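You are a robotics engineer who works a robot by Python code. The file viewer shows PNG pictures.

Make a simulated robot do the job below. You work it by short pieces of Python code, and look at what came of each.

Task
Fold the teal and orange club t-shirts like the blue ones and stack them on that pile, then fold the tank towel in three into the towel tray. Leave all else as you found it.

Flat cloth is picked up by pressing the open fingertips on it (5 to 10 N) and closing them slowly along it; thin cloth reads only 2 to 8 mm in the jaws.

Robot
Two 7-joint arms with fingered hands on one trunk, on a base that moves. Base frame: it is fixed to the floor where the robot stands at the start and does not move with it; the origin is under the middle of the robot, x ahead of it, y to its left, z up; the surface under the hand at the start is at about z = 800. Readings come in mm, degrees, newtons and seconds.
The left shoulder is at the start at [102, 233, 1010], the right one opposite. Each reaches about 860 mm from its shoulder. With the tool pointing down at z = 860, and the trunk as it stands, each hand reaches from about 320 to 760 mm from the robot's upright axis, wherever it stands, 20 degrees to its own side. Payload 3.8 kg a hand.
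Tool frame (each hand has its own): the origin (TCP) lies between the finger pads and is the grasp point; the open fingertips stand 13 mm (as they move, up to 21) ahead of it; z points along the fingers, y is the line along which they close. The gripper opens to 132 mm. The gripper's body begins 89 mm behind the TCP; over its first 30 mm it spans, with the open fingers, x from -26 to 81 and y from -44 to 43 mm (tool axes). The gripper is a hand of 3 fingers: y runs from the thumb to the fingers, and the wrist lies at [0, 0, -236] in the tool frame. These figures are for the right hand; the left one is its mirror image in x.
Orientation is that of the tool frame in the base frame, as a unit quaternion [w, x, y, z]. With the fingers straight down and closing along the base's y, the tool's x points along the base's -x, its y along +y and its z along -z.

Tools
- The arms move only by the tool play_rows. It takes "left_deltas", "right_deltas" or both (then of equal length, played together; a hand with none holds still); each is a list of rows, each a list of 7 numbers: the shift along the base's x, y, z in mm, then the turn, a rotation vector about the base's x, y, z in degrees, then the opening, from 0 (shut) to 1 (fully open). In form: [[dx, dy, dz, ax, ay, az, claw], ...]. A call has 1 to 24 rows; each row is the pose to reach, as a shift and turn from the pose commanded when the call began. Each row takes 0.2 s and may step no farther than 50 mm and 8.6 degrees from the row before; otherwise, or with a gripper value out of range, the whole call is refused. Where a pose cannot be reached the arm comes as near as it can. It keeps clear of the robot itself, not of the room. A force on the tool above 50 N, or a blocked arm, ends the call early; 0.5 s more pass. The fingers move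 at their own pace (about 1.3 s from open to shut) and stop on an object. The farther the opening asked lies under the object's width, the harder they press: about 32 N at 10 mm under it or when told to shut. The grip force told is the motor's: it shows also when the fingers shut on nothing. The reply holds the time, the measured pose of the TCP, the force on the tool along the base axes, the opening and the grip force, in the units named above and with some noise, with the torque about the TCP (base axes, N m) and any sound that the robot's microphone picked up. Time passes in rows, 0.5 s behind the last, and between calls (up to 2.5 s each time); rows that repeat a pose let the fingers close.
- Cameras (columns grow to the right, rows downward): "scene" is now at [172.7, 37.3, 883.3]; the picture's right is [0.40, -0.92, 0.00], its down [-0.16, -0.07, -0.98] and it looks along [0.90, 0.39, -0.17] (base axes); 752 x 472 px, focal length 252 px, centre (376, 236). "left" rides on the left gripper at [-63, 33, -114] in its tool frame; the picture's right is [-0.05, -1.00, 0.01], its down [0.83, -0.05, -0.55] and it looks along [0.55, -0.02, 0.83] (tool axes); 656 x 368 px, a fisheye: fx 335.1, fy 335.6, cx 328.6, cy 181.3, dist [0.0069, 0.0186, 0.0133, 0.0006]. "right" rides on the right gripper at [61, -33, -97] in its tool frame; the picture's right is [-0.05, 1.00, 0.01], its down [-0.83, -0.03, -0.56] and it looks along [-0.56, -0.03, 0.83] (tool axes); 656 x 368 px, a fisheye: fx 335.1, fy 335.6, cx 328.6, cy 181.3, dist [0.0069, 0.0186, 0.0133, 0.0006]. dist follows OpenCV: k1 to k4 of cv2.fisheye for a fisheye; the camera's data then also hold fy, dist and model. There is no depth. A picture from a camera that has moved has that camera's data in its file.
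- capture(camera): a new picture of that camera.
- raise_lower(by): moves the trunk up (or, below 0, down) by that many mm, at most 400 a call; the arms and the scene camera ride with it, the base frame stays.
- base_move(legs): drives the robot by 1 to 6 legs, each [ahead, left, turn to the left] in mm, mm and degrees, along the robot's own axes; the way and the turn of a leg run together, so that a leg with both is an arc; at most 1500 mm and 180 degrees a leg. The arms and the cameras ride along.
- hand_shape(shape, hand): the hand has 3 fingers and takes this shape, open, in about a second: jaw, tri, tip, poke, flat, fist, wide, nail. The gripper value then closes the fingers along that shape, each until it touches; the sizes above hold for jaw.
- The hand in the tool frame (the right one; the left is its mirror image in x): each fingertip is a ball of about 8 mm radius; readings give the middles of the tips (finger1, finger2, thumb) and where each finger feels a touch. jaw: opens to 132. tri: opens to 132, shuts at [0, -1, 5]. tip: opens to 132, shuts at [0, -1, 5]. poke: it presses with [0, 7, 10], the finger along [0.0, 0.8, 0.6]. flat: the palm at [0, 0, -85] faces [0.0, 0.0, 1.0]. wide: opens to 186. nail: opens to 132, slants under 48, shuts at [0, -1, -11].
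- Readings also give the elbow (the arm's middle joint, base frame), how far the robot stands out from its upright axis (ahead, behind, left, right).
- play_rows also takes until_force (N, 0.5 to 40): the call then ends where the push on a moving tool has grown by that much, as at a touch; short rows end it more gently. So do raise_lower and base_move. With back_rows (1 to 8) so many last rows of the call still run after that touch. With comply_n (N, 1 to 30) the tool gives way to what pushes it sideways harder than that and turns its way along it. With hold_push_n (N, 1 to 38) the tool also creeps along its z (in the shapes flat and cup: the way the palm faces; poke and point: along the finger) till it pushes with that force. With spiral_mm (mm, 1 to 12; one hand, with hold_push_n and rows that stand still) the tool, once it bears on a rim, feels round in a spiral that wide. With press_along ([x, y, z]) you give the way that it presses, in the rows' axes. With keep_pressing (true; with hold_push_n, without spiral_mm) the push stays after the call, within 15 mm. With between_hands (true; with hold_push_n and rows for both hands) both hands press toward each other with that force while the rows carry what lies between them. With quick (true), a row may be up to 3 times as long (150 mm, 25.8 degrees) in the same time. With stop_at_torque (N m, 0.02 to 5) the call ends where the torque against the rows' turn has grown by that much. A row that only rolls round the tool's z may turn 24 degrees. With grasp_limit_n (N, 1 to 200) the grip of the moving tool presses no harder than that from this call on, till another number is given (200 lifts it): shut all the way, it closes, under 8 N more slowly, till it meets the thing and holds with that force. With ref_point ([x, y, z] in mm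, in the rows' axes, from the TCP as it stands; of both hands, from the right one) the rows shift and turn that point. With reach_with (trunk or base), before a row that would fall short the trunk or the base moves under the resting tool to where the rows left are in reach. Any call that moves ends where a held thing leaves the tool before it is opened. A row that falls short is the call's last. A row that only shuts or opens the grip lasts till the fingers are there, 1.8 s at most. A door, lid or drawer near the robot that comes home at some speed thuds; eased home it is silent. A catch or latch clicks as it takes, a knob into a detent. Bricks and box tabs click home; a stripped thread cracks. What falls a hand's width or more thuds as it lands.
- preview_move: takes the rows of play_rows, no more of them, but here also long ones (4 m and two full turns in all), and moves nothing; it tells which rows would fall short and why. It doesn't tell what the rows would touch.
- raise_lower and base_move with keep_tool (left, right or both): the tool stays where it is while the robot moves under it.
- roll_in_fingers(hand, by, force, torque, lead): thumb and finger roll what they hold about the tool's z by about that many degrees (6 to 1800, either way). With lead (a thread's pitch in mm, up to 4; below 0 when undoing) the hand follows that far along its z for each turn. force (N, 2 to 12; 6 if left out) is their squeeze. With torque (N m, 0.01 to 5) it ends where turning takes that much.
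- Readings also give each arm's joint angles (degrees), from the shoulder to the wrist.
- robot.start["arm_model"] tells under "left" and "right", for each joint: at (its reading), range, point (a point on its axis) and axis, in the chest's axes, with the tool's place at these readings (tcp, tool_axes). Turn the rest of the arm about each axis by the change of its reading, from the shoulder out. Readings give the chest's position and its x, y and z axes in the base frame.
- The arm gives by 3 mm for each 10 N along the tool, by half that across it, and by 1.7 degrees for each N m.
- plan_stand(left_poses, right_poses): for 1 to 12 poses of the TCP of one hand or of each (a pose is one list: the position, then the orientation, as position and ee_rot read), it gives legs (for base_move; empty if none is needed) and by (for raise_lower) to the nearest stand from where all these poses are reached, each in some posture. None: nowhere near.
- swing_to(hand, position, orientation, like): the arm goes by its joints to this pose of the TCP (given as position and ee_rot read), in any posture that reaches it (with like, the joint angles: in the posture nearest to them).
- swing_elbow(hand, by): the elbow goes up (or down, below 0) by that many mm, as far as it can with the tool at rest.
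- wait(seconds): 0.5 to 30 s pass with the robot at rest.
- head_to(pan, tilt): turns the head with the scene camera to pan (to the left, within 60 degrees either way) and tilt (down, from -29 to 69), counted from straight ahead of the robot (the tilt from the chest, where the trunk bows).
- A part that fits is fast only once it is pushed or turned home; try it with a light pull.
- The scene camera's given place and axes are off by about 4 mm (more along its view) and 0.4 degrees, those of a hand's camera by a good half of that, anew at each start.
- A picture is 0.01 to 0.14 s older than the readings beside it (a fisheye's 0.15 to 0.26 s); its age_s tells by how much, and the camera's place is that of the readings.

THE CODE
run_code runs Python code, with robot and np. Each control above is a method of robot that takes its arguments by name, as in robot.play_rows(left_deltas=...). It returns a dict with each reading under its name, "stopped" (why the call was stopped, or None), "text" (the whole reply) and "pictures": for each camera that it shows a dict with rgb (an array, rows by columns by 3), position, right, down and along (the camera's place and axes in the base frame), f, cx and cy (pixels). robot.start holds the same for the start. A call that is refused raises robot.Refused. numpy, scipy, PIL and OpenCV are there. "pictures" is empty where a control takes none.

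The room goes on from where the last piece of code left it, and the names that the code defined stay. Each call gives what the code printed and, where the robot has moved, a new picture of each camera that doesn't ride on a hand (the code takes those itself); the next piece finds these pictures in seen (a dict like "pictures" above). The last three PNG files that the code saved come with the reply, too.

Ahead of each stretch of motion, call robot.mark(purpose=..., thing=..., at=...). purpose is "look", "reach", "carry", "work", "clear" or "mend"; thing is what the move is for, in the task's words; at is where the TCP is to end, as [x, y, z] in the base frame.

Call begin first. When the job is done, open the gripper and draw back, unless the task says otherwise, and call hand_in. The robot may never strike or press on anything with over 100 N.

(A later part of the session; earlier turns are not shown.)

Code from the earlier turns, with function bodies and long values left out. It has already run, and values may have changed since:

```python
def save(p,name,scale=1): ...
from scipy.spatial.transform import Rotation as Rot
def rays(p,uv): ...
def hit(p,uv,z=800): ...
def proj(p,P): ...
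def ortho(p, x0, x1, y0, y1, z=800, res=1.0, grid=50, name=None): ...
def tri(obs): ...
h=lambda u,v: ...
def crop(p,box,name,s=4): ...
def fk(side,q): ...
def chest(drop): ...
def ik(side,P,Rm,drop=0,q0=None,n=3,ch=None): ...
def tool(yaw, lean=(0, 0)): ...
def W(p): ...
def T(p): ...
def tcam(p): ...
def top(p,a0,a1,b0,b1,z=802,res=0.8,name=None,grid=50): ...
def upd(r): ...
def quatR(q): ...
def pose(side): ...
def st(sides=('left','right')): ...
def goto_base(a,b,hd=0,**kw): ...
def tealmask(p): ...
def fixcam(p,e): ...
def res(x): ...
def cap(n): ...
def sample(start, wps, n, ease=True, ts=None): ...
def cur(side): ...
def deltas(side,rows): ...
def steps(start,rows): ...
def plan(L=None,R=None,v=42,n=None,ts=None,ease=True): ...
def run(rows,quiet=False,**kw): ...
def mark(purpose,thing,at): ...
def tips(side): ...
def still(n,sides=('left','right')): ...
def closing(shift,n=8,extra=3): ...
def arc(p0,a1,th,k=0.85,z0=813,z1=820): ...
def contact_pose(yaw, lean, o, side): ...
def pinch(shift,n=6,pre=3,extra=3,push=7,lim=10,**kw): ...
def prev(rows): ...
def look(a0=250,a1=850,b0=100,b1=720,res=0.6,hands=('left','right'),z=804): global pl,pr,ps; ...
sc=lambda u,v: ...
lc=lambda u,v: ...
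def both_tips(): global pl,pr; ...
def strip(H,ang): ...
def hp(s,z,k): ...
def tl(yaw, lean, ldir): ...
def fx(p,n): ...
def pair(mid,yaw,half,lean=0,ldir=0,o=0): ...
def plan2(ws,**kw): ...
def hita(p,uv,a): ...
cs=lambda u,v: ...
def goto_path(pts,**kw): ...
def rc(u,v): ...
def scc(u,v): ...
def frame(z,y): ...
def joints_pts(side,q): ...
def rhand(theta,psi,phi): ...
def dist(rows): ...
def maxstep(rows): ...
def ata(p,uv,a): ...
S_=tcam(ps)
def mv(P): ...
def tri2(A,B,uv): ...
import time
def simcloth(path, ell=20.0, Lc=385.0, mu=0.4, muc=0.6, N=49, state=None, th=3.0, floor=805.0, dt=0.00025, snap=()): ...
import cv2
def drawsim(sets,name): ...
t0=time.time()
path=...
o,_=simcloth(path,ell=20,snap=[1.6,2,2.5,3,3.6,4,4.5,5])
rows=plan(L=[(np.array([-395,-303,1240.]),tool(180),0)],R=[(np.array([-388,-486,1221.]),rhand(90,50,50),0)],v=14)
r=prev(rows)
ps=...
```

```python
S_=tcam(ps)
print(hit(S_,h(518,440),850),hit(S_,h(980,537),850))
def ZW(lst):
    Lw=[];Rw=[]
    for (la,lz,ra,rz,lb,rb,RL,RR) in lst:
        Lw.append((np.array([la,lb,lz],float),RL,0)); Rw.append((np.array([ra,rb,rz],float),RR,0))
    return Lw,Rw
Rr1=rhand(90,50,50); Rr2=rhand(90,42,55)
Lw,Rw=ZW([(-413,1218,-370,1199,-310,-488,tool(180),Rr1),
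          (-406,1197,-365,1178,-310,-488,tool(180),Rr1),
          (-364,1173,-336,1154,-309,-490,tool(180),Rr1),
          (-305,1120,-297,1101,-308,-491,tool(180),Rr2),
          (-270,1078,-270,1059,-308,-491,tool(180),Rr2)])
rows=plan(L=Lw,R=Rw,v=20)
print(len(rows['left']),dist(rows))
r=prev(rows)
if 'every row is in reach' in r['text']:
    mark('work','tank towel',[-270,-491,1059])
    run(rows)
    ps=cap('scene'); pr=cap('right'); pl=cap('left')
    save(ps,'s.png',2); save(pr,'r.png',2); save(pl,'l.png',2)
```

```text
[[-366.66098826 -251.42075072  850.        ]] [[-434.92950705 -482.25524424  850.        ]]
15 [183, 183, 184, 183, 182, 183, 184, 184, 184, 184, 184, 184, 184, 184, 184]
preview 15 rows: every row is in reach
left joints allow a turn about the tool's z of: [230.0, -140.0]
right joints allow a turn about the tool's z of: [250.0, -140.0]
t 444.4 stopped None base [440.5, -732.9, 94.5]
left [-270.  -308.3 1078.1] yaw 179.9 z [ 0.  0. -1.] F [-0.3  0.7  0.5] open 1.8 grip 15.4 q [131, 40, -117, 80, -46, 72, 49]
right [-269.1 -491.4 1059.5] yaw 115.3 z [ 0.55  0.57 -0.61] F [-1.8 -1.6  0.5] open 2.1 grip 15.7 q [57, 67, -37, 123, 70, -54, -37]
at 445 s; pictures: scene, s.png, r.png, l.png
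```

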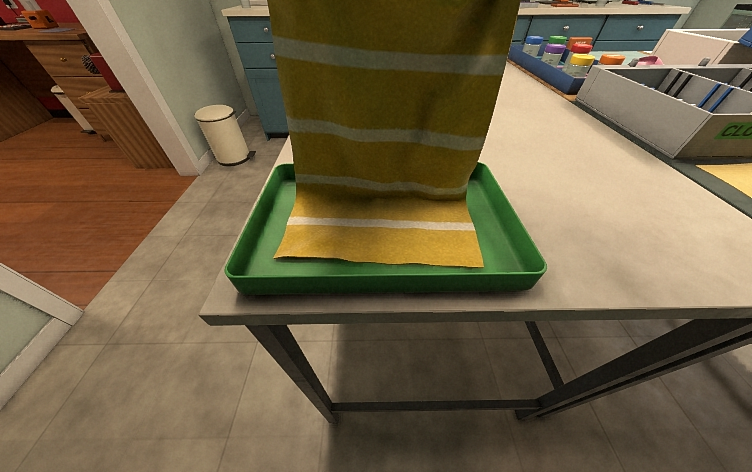

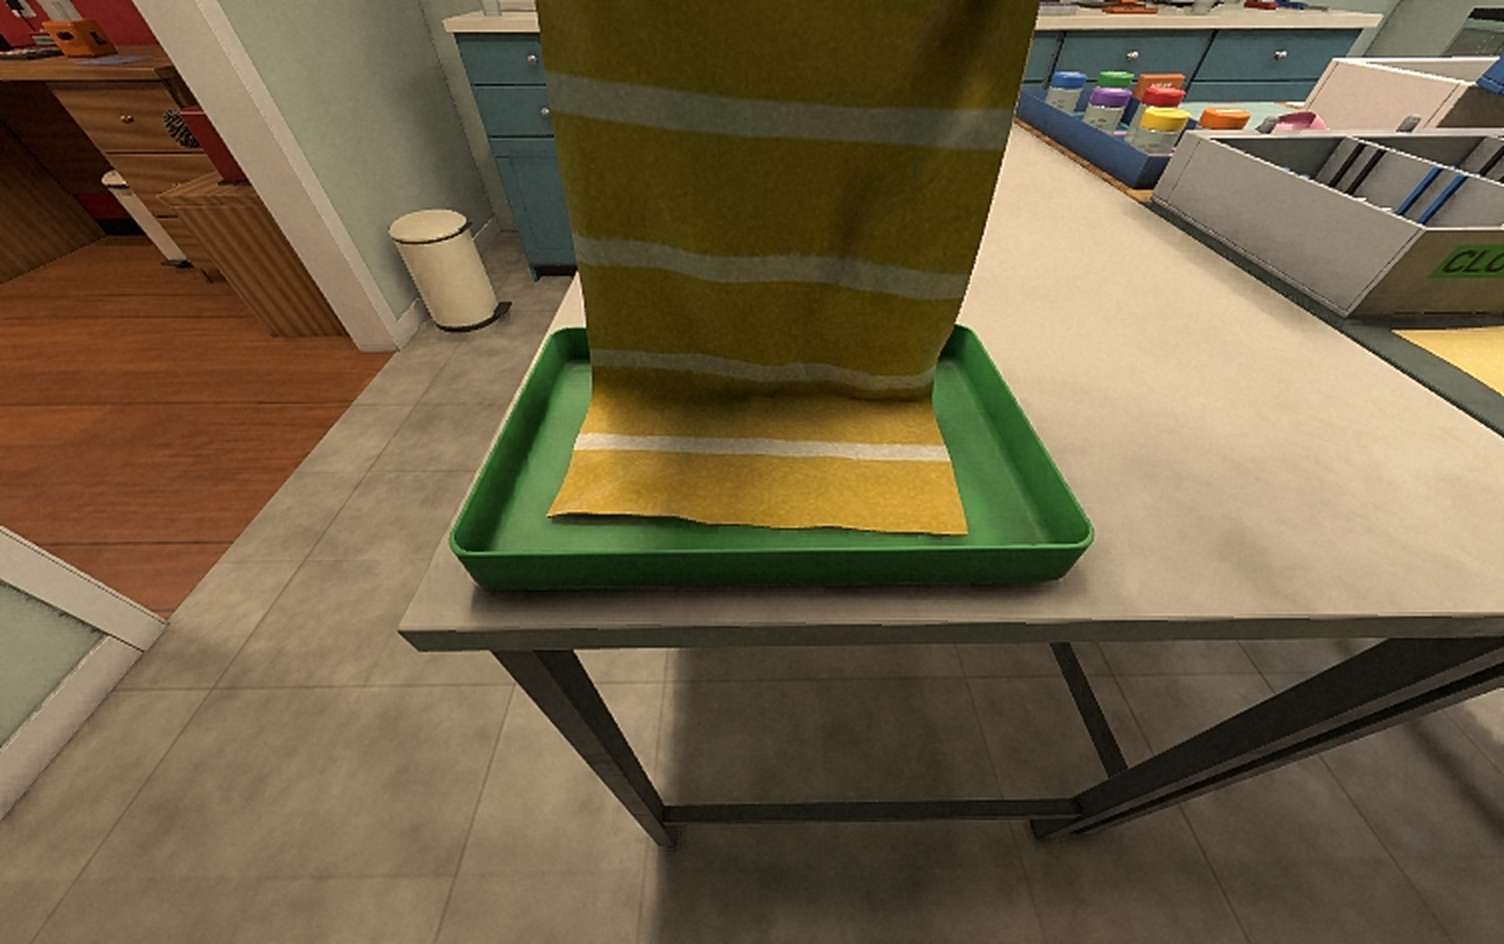

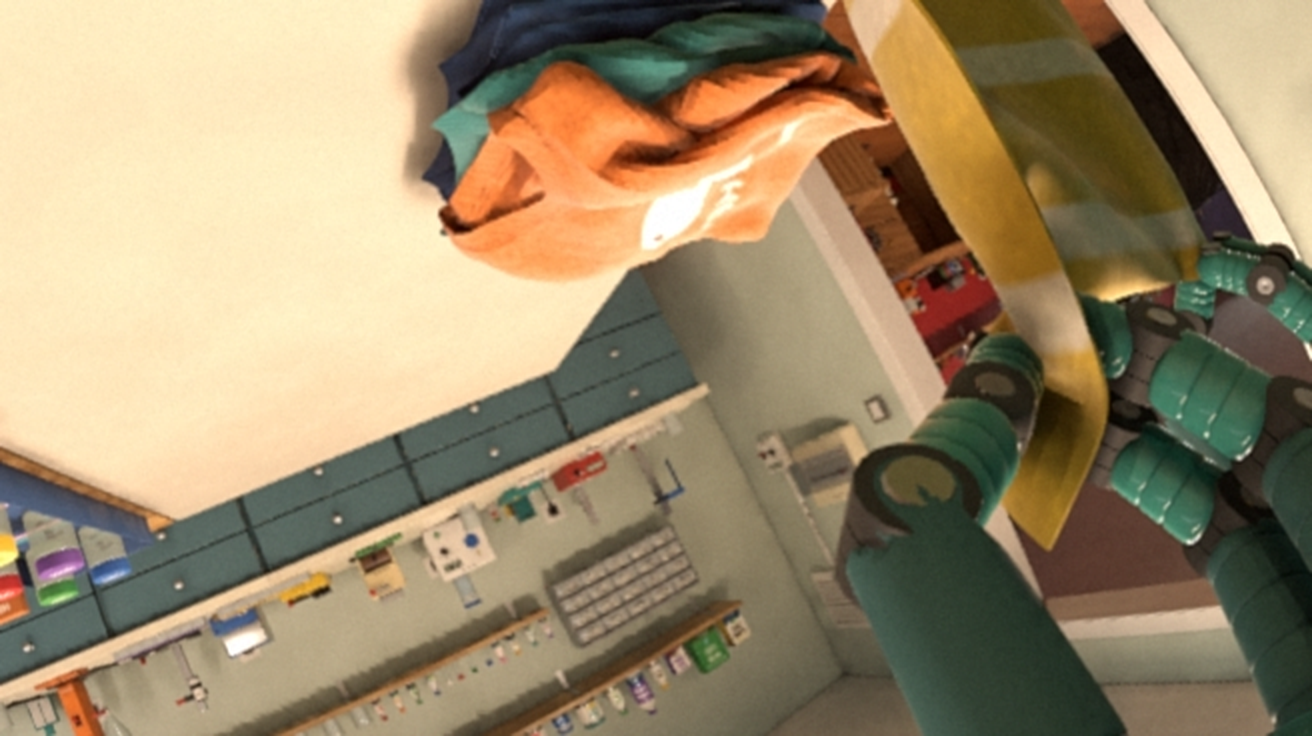

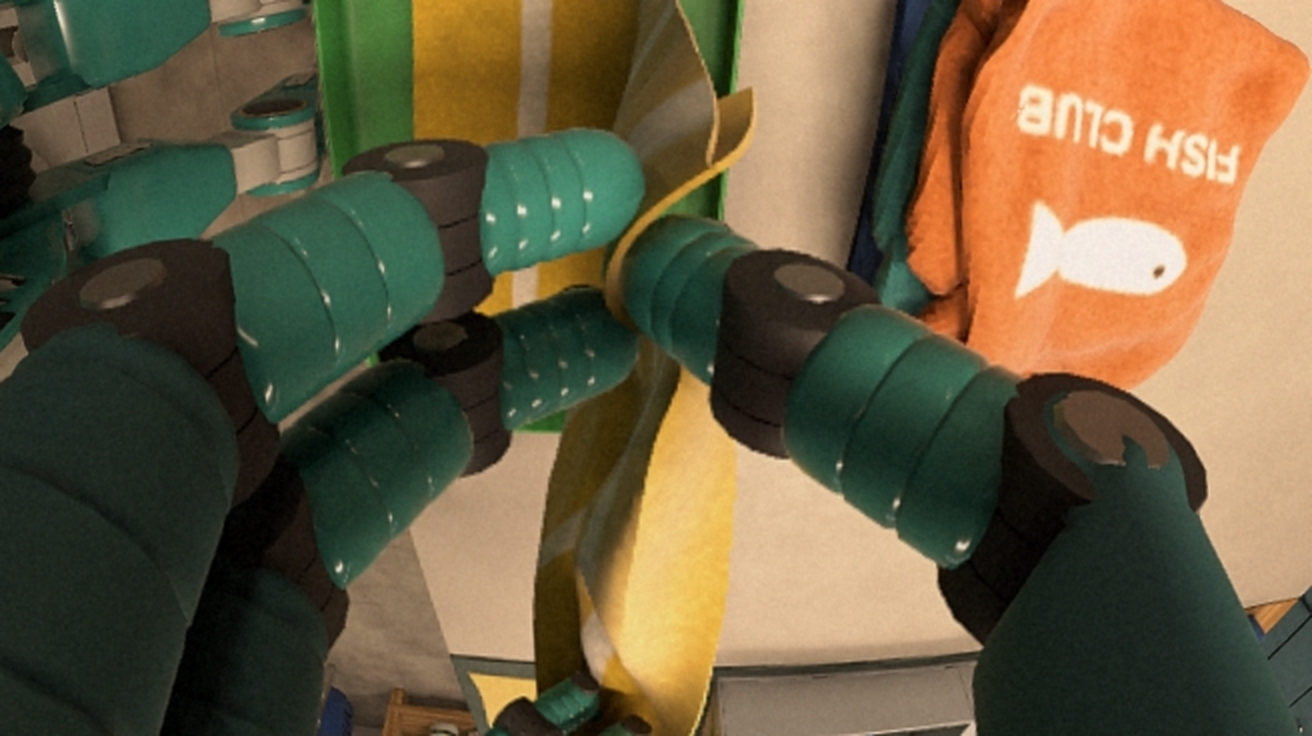

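```python
S_=tcam(ps)
top(ps,-440,-200,-560,-210,z=807,res=0.3,name='t.png')
for nm,uv in dict(BL=(550,517),B1=(680,520),B2=(760,528),B3=(860,531),BR=(967,534),s5La=(574,449),s5Lb=(580,434),s5Ra=(950,461),s5Rb=(946,446),s5Ma=(760,454),s5Mb=(760,439)).items():
    print(nm,hit(S_,h(*uv),807).round(1))
def atb(p,uv,b):
    d=rays(p,np.array([uv],float))[0]; return p['position']+d*((b-p['position'][1])/d[1])
print('left edge')
for uv in [(574,449),(588,412),(592,395),(592,367),(590,350),(580,260),(575,235),(552,111),(546,73),(540,20)]: print([atb(S_,h(*uv),b)[[0,2]].round().tolist() for b in (-270,-275,-280)])
print('right edge')
for uv in [(950,461),(938,425),(932,395),(934,380),(940,350),(963,298),(971,270),(1008,148),(1017,110),(1035,20)]: print([atb(S_,h(*uv),b)[[0,2]].round().tolist() for b in (-507,-512,-517)])
```

```text
BL [[-386.7 -261.9  807. ]]
B1 [[-389.8 -337.3  807. ]]
B2 [[-396.2 -383.3  807. ]]
B3 [[-399.  -439.7  807. ]]
BR [[-401.9 -499.4  807. ]]
s5La [[-329.6 -262.5  807. ]]
s5Lb [[-314.8 -263.1  807. ]]
s5Ra [[-343.9 -506.3  807. ]]
s5Rb [[-329.9 -507.6  807. ]]
s5Ma [[-335.9 -384.6  807. ]]
s5Mb [[-321.4 -384.9  807. ]]
left edge
[[-345.0, 822.0], [-356.0, 832.0], [-367.0, 842.0]]
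[[-307.0, 820.0], [-320.0, 830.0], [-332.0, 840.0]]
[[-292.0, 822.0], [-305.0, 832.0], [-318.0, 842.0]]
[[-278.0, 835.0], [-291.0, 845.0], [-305.0, 854.0]]
[[-273.0, 846.0], [-287.0, 855.0], [-301.0, 863.0]]
[[-247.0, 896.0], [-262.0, 903.0], [-278.0, 909.0]]
[[-245.0, 911.0], [-260.0, 917.0], [-276.0, 922.0]]
[[-232.0, 972.0], [-248.0, 975.0], [-264.0, 978.0]]
[[-227.0, 988.0], [-243.0, 991.0], [-259.0, 993.0]]
[[-216.0, 1009.0], [-233.0, 1010.0], [-249.0, 1011.0]]
right edge
[[-343.0, 806.0], [-334.0, 797.0], [-325.0, 788.0]]
[[-311.0, 809.0], [-301.0, 800.0], [-291.0, 791.0]]
[[-287.0, 816.0], [-276.0, 808.0], [-265.0, 800.0]]
[[-283.0, 826.0], [-272.0, 818.0], [-261.0, 810.0]]
[[-278.0, 847.0], [-267.0, 840.0], [-255.0, 832.0]]
[[-287.0, 889.0], [-276.0, 883.0], [-266.0, 878.0]]
[[-286.0, 906.0], [-275.0, 901.0], [-264.0, 896.0]]
[[-284.0, 966.0], [-273.0, 964.0], [-262.0, 961.0]]
[[-281.0, 981.0], [-270.0, 979.0], [-259.0, 977.0]]
[[-271.0, 1013.0], [-259.0, 1012.0], [-248.0, 1011.0]]
at 445 s; pictures: t.png
```

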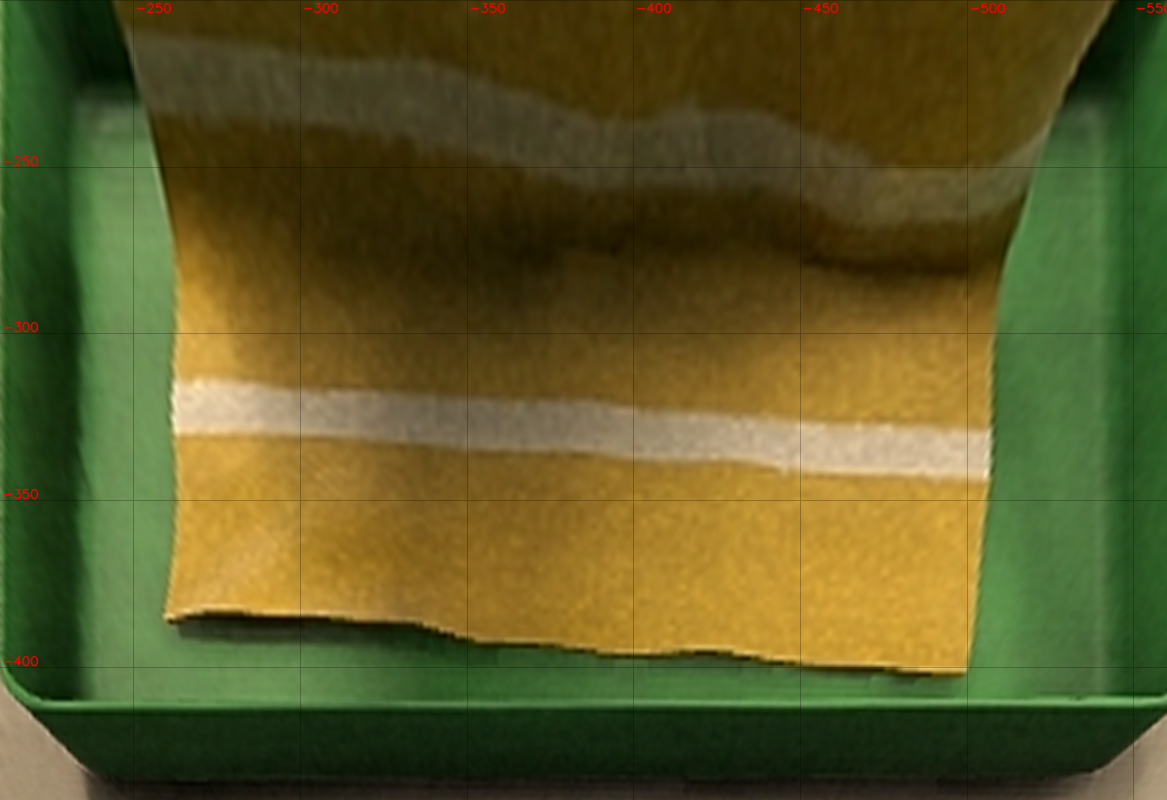

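```python
for uv in [(760,119),(760,268),(760,371)]: print(ata(S_,h(*uv),-270).round())
ph1=[(0,-392,1208,-90),(0.6,-390,1188,-95),(1.2,-350,1163,-95),(1.9,-301,1110,-95),(2.4,-270,1068,-100),(2.8,-270,1068,-100)]
states={}
for ell in (13,17,22):
    o,stt=simcloth(ph1,ell=ell,Lc=380,N=61,dt=2e-4)
    x=stt[0]; print(ell,'edge',x[-1].round(),'max a',x[:,0].max().round())
    states[ell]=stt
def trial(ph2,name='sim.png',snap=None):
    sets=[]
    for ell,stt in states.items():
        o,s2=simcloth(ph2,ell=ell,Lc=380,N=61,dt=2e-4,state=stt,snap=snap or [p[0] for p in ph2[1:-2]])
        x=o[-1]; n=len(x)
        print(ell,'edge',x[-1,0].round(),'F1',x[n//2:,0].max().round(),'F2',x[:n//2+3,0].min().round(),'top',x[5:,1].max().round())
        sets.append((str(ell),[stt[0]]+o))
    drawsim(sets,name)
ph2=[(0,-270,1068,-100),(0.5,-272,1048,-100),(1.0,-305,1018,-95),(2.0,-385,950,-90),(2.4,-392,922,-95),(2.9,-365,890,-110),(3.9,-292,826,-140),(4.3,-292,826,-140)]
trial(ph2)
```

```text
[-270. -384.  976.]
[-270. -385.  900.]
[-270. -386.  826.]
13 edge [-391.  806.] max a -264.0
17 edge [-413.  806.] max a -270.0
22 edge [-391.  806.] max a -260.0
13 edge -391.0 F1 -254.0 F2 -385.0 top 821.0
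17 edge -413.0 F1 -269.0 F2 -386.0 top 825.0
22 edge -391.0 F1 -260.0 F2 -385.0 top 829.0
at 445 s; pictures: sim.png
```

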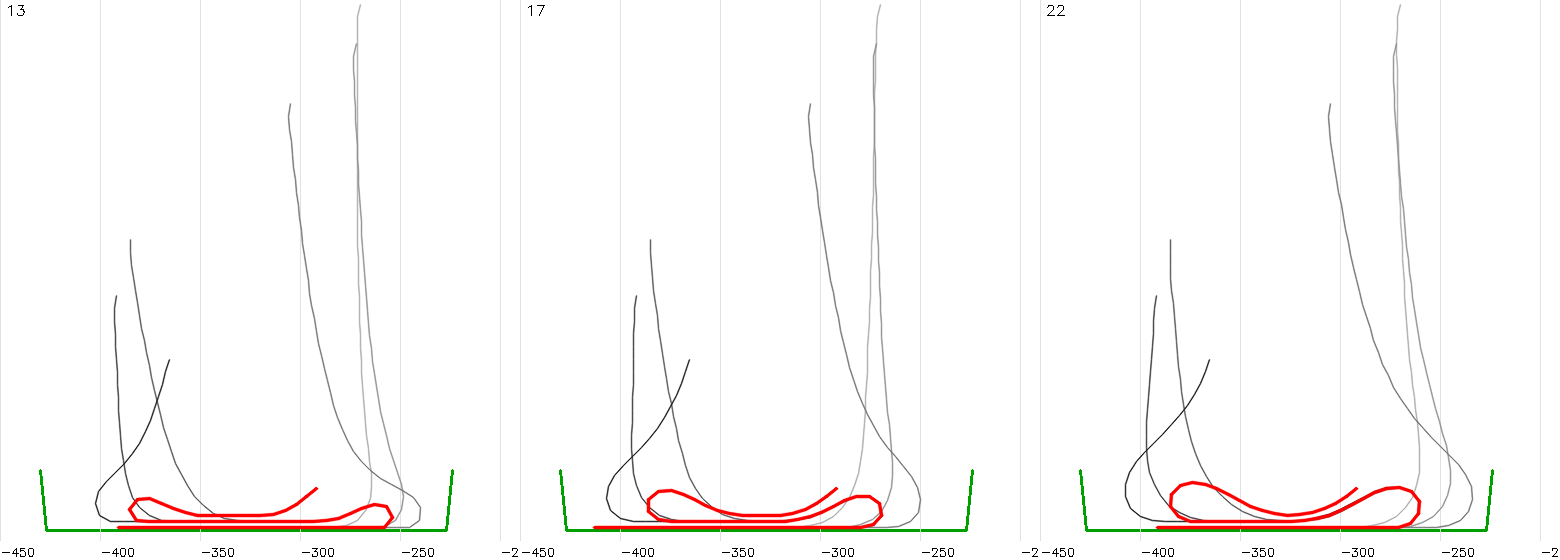

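```python
ph1=[(0,-395,1190,-90),(0.3,-392,1186,-90),(1.0,-355,1163,-90),(1.7,-303,1112,-95),(2.2,-270,1068,-100),(2.8,-270,1068,-100)]
for ell in (13,17,22):
    o,stt=simcloth(ph1,ell=ell,Lc=382,N=61,dt=2e-4); states[ell]=stt; print(ell,stt[0][-1].round(),stt[0][:,0].max().round())
def trial(ph2,name='sim.png',snap=None):
    sets=[]
    for ell,stt in states.items():
        o,s2=simcloth(ph2,ell=ell,Lc=382,N=61,dt=2e-4,state=stt,snap=snap or [p[0] for p in ph2[1:-2]])
        x=o[-1]; n=len(x)
        print(ell,'edge',x[-1,0].round(),'F1',x[n//2:,0].max().round(),'F2',x[:n//2+3,0].min().round(),'top',x[5:,1].max().round())
        sets.append((str(ell),[stt[0]]+o))
    drawsim(sets,name)
ph2=[(0,-270,1068,-100),(0.5,-280,1052,-100),(1.0,-315,1022,-95),(2.0,-392,955,-90),(2.4,-398,930,-95),(2.9,-372,892,-110),(3.9,-294,824,-140),(4.3,-294,824,-140)]
trial(ph2)
```

```text
13 [-396.  806.] -266.0
17 [-394.  806.] -262.0
22 [-394.  806.] -259.0
13 edge -396.0 F1 -263.0 F2 -393.0 top 821.0
17 edge -394.0 F1 -263.0 F2 -393.0 top 825.0
22 edge -394.0 F1 -266.0 F2 -392.0 top 829.0
at 445 s; pictures: sim.png
```

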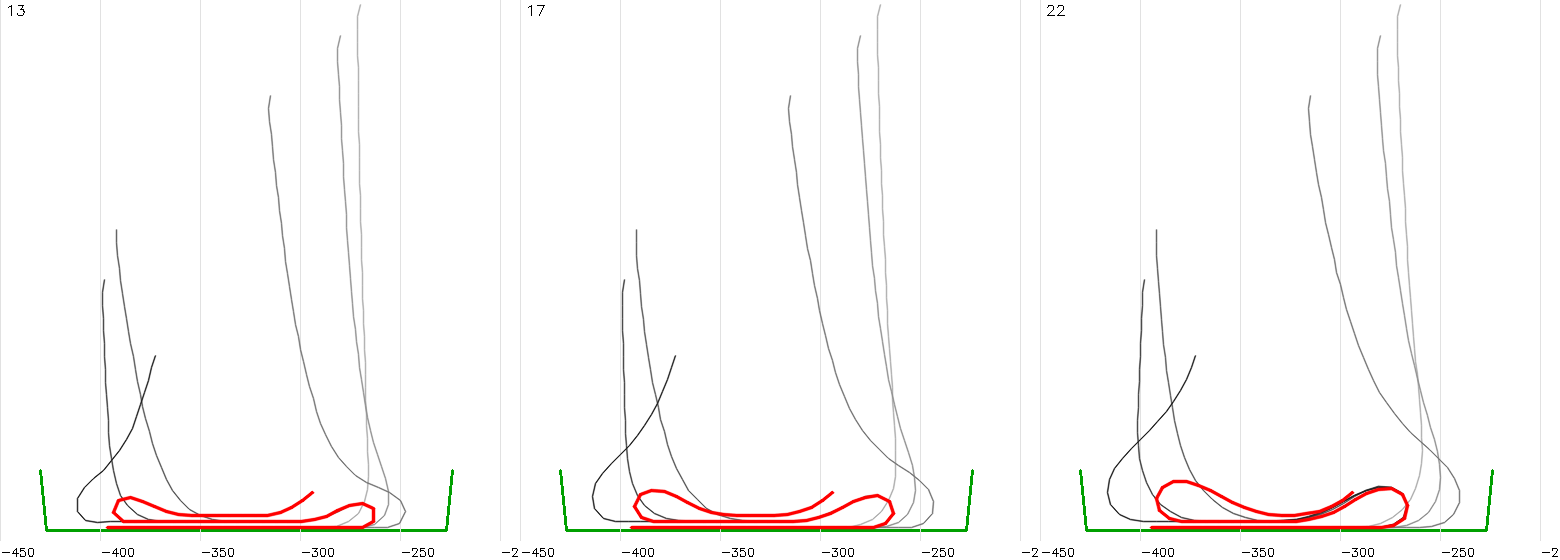

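```python
Rz=Rot.from_euler('z',-3.7,degrees=True).as_matrix()
def zw(a,z,dirdeg,leanL,psi,phi,half=91.5,off=5.,db=0,o=0):
    bm=-383-0.065*(a+394)+db
    d=np.radians(dirdeg); up=-np.array([np.cos(d),0,np.sin(d)])
    M=np.array([a,bm,z]); s=Rz@np.array([0,half,0]); u=Rz@up*off
    RL=Rz@Rot.from_euler('y',leanL,degrees=True).as_matrix()@tool(180)
    return (M+s+u,RL,o),(M-s-u,Rz@rhand(90,psi,phi),o)
ws=[zw(-280,1052,-90,0,42,55,db=-2),zw(-315,1022,-90,0,41,57),zw(-392,955,-90,0,38,60),zw(-398,930,-90,0,36,62)]
print([w[0][0].round() for w in ws],[w[1][0].round() for w in ws],zw(-294,824,-160,12,20,75)[0][1][:,2])
rows=plan(L=[w[0] for w in ws],R=[w[1] for w in ws],v=16)
print(len(rows['left']),dist(rows))
r=prev(rows)
if 'every row is in reach' in r['text']:
    mark('work','tank towel',list(ws[-1][1][0].round()))
    run(rows)
    ps=cap('scene'); pr=cap('right'); pl=cap('left')
    save(ps,'s.png',2); save(pr,'r.png',2); save(pl,'l.png',2)
```

```text
[array([-274., -301., 1057.]), array([-309., -297., 1027.]), array([-386., -292.,  960.]), array([-392., -291.,  935.])] [array([-286., -484., 1047.]), array([-321., -479., 1017.]), array([-398., -474.,  950.]), array([-404., -474.,  925.])] [-0.20747832  0.01341702 -0.9781476 ]
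17 [184, 183, 183, 183, 183, 183, 183, 183, 183, 183, 183, 183, 183, 183, 183, 183, 183]
preview 17 rows: right hand would fall short: row 13, 14, 15, 16, 17 (row 13: joint 4 at its end (1 is at the shoulder); short by 12.0 mm and 0.0 degrees; the last pose is in reach with the trunk moved by -300.0 mm; with reach_with the robot looks for a place from which the rows are in reach)
at 445 s; pictures: scene
```

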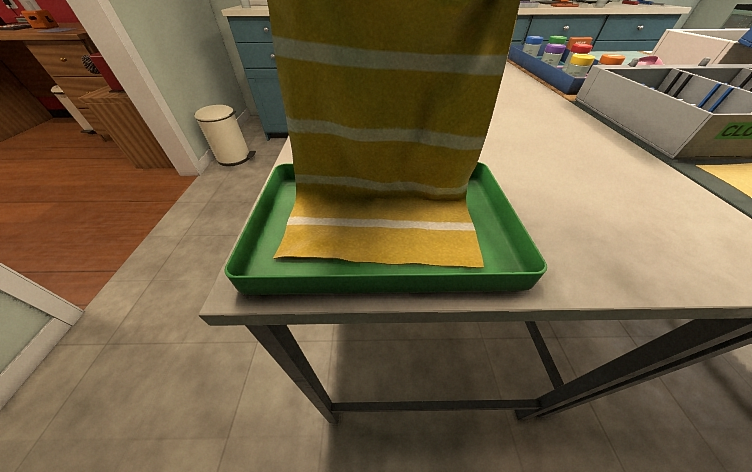

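```python
ws=[zw(-280,1052,-90,0,40,55,db=-2),zw(-315,1022,-90,0,35,55),zw(-392,955,-90,0,26,56),zw(-398,930,-90,0,24,57)]
for i,da in enumerate((0,2,5,5)):
    ws[i][1][0][0]+=da
rows=plan(L=[w[0] for w in ws],R=[w[1] for w in ws],v=16)
print(len(rows['left']),dist(rows))
r=prev(rows)
if 'every row is in reach' in r['text']:
    mark('work','tank towel',list(ws[-1][1][0].round()))
    run(rows)
    ps=cap('scene'); pr=cap('right'); pl=cap('left')
    save(ps,'s.png',2); save(pr,'r.png',2); save(pl,'l.png',2)
```

```text
17 [184, 184, 183, 183, 183, 183, 183, 183, 183, 183, 183, 183, 183, 183, 183, 183, 183]
preview 17 rows: every row is in reach
left joints allow a turn about the tool's z of: [250.0, -130.0]
right joints allow a turn about the tool's z of: [230.0, -250.0]
t 448.8 stopped None base [440.5, -732.9, 94.5]
left [-392.8 -291.5  935.3] yaw 176.0 z [-0. -0. -1.] F [0.  0.4 1.5] open 1.8 grip 14.8 q [130, 41, -127, 115, -63, 42, 70]
right [-399.  -473.4  924.7] yaw 101.3 z [ 0.37  0.53 -0.76] F [-0.9 -1.3  0.2] open 1.9 grip 16.2 q [43, 64, -45, 138, 56, -60, -16]
at 449 s; pictures: scene, s.png, r.png, l.png
```

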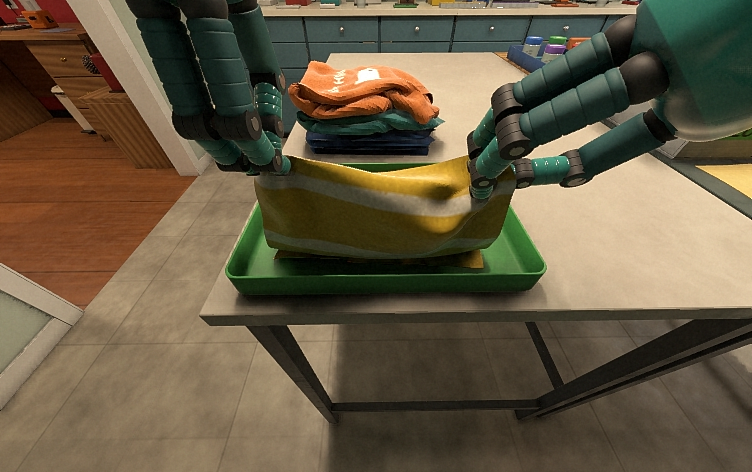

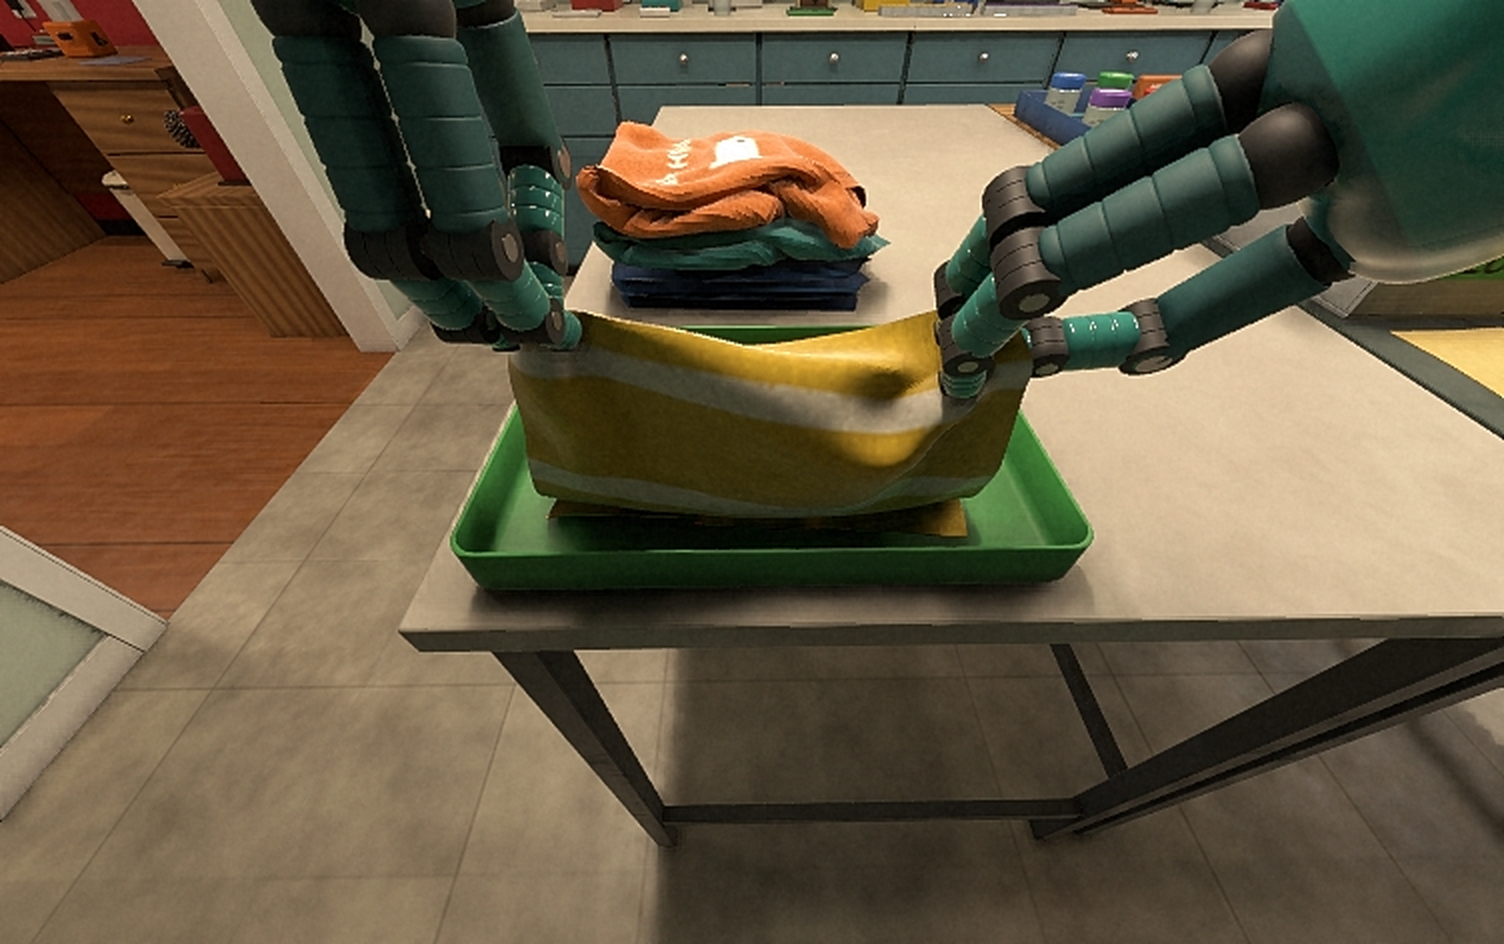

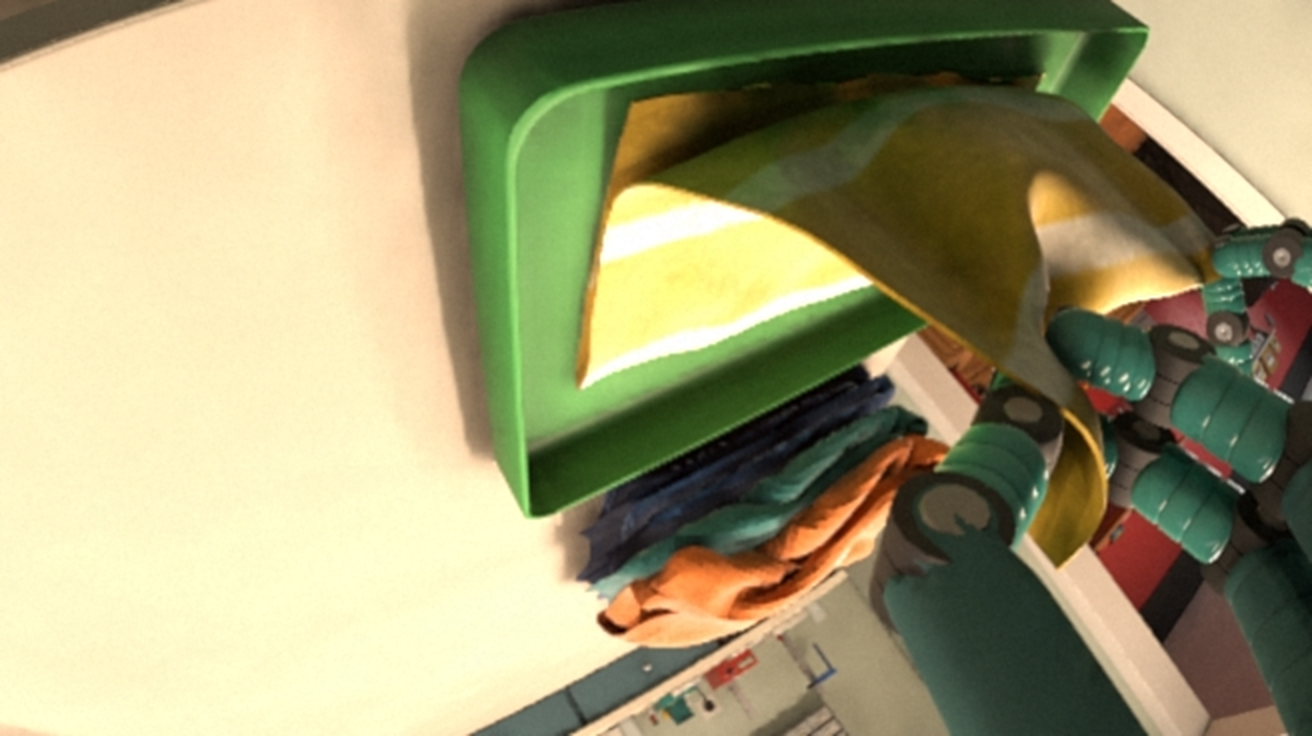

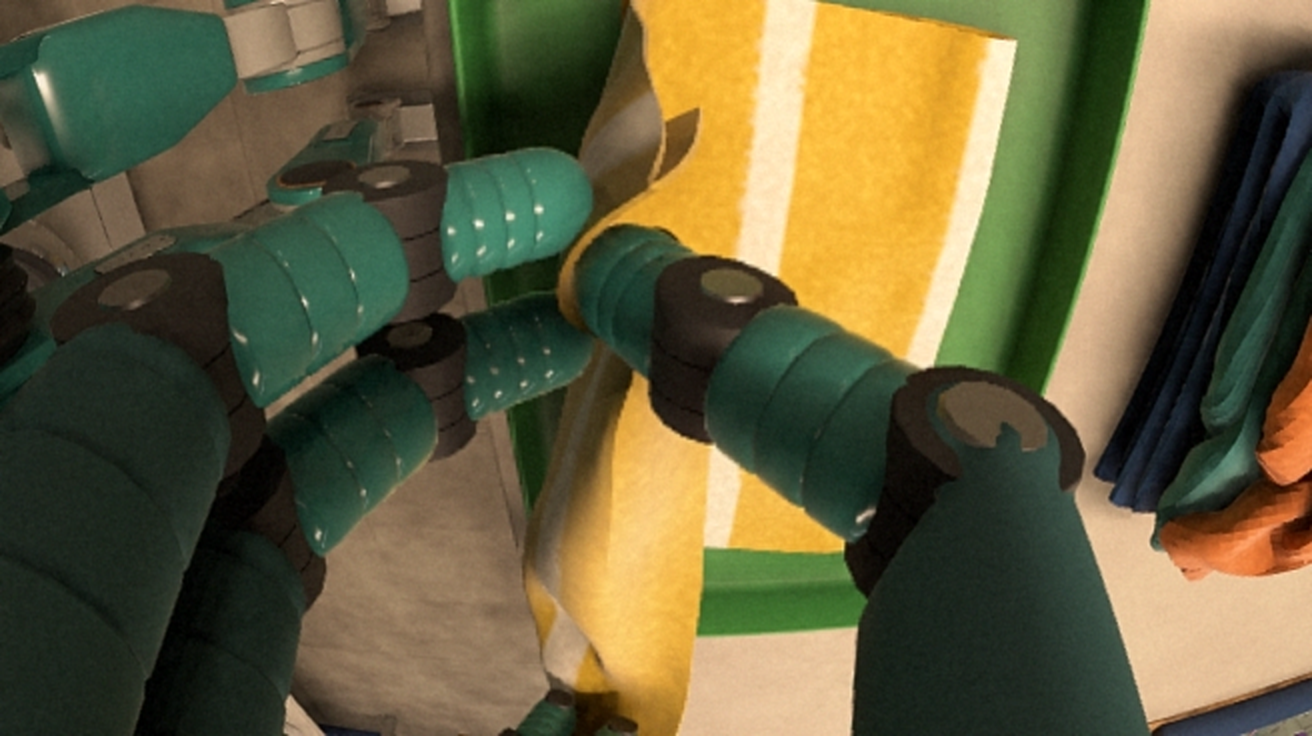

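```python
R_=tcam(pr); S_=tcam(ps)
for nm,uv,z in [('BR',(631,102),807),('F1R',(581,387),812),('F1m',(740,335),812),('F1m2',(868,289),812),('s3a',(600,265),811),('s3b',(610,228),811),('BL',(1047,73),809),('trayFR',(528,514),835),('trayNR',(468,75),835)]:
    print(nm,hit(R_,h(*uv),z).round(1))
top(pr,-450,-200,-570,-220,z=811,res=0.35,name='t.png')
for s in ('left','right'): print([ (np.round(np.array(proj(S_,t)).ravel()*2)) for t in tips(s)])
```

```text
BR [[-402.2 -507.5  807. ]]
F1R [[-275.3 -517.8  812. ]]
F1m [[-263.  -435.5  812. ]]
F1m2 [[-253.9 -344.9  812. ]]
s3a [[-344.3 -513.9  811. ]]
s3b [[-360.  -511.8  811. ]]
BL [[-385.5 -276.8  809. ]]
trayFR [[-230.5 -553.7  835. ]]
trayNR [[-439.1 -560.1  835. ]]
[array([493., 340.]), array([555., 345.]), array([532., 319.])]
[array([973., 376.]), array([964., 324.]), array([993., 356.])]
at 449 s; pictures: t.png
```

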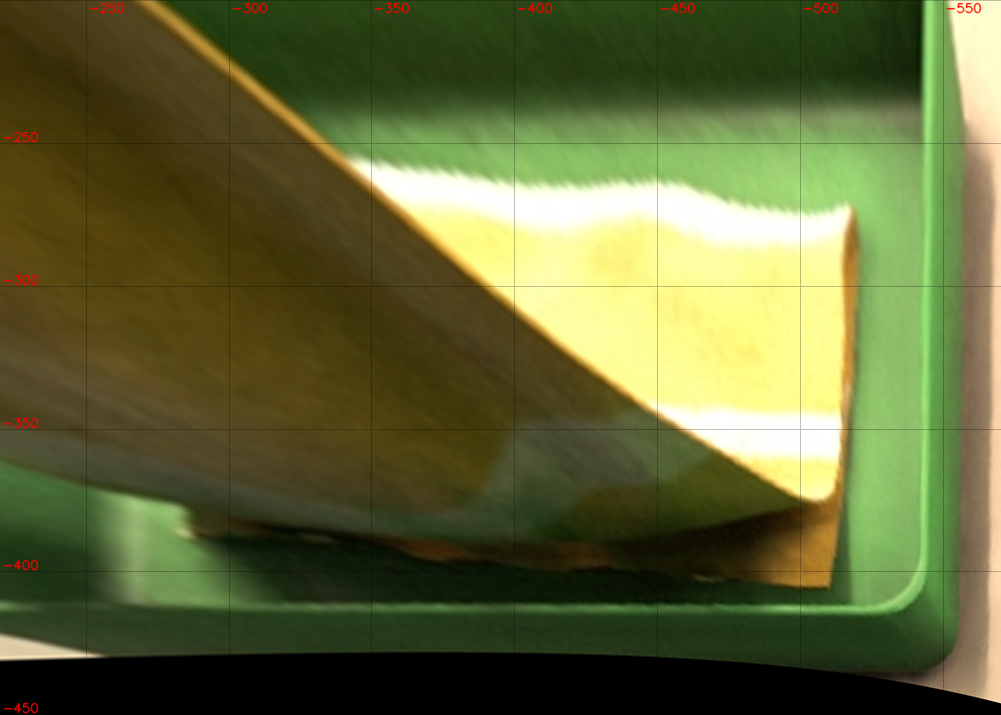

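```python
ws=[zw(-370,900,-110,2,24,60,off=4),zw(-332,861,-135,5,22,66,half=92,off=4),zw(-298,832,-160,8,20,72,half=92.5,off=4)]
ws[0][1][0][0]+=3
print([w[0][0].round() for w in ws],[w[1][0].round() for w in ws])
rows=plan(L=[w[0] for w in ws],R=[w[1] for w in ws],v=14)
print(len(rows['left']),dist(rows))
r=prev(rows)
if 'every row is in reach' in r['text']:
    mark('work','tank towel',list(ws[-1][1][0].round()))
    run(rows)
    ps=cap('scene'); pr=cap('right'); pl=cap('left')
    crop(ps,(200,110,560,310),'s.png',4); save(pr,'r.png',2); save(pl,'l.png',2)
```

```text
[array([-363., -293.,  904.]), array([-323., -295.,  864.]), array([-288., -297.,  833.])] [array([-374., -476.,  896.]), array([-341., -479.,  858.]), array([-308., -481.,  831.])]
13 [182, 183, 183, 183, 183, 183, 184, 184, 184, 185, 185, 185, 185]
preview 13 rows: every row is in reach
left joints allow a turn about the tool's z of: [220.0, -140.0]
right joints allow a turn about the tool's z of: [250.0, -250.0]
t 451.9 stopped None base [440.5, -732.9, 94.5]
left [-287.7 -297.2  833.3] yaw 176.3 z [-0.14  0.01 -0.99] F [-0.5  0.2  0.8] open 1.8 grip 15.4 q [106, 30, -121, 75, -54, 56, 45]
right [-307.8 -481.6  830.7] yaw 92.6 z [ 0.34  0.29 -0.89] F [-0.6 -0.5  0.1] open 1.9 grip 15.7 q [51, 49, -56, 113, 51, -69, -21]
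at 452 s; pictures: scene, s.png, r.png, l.png
```

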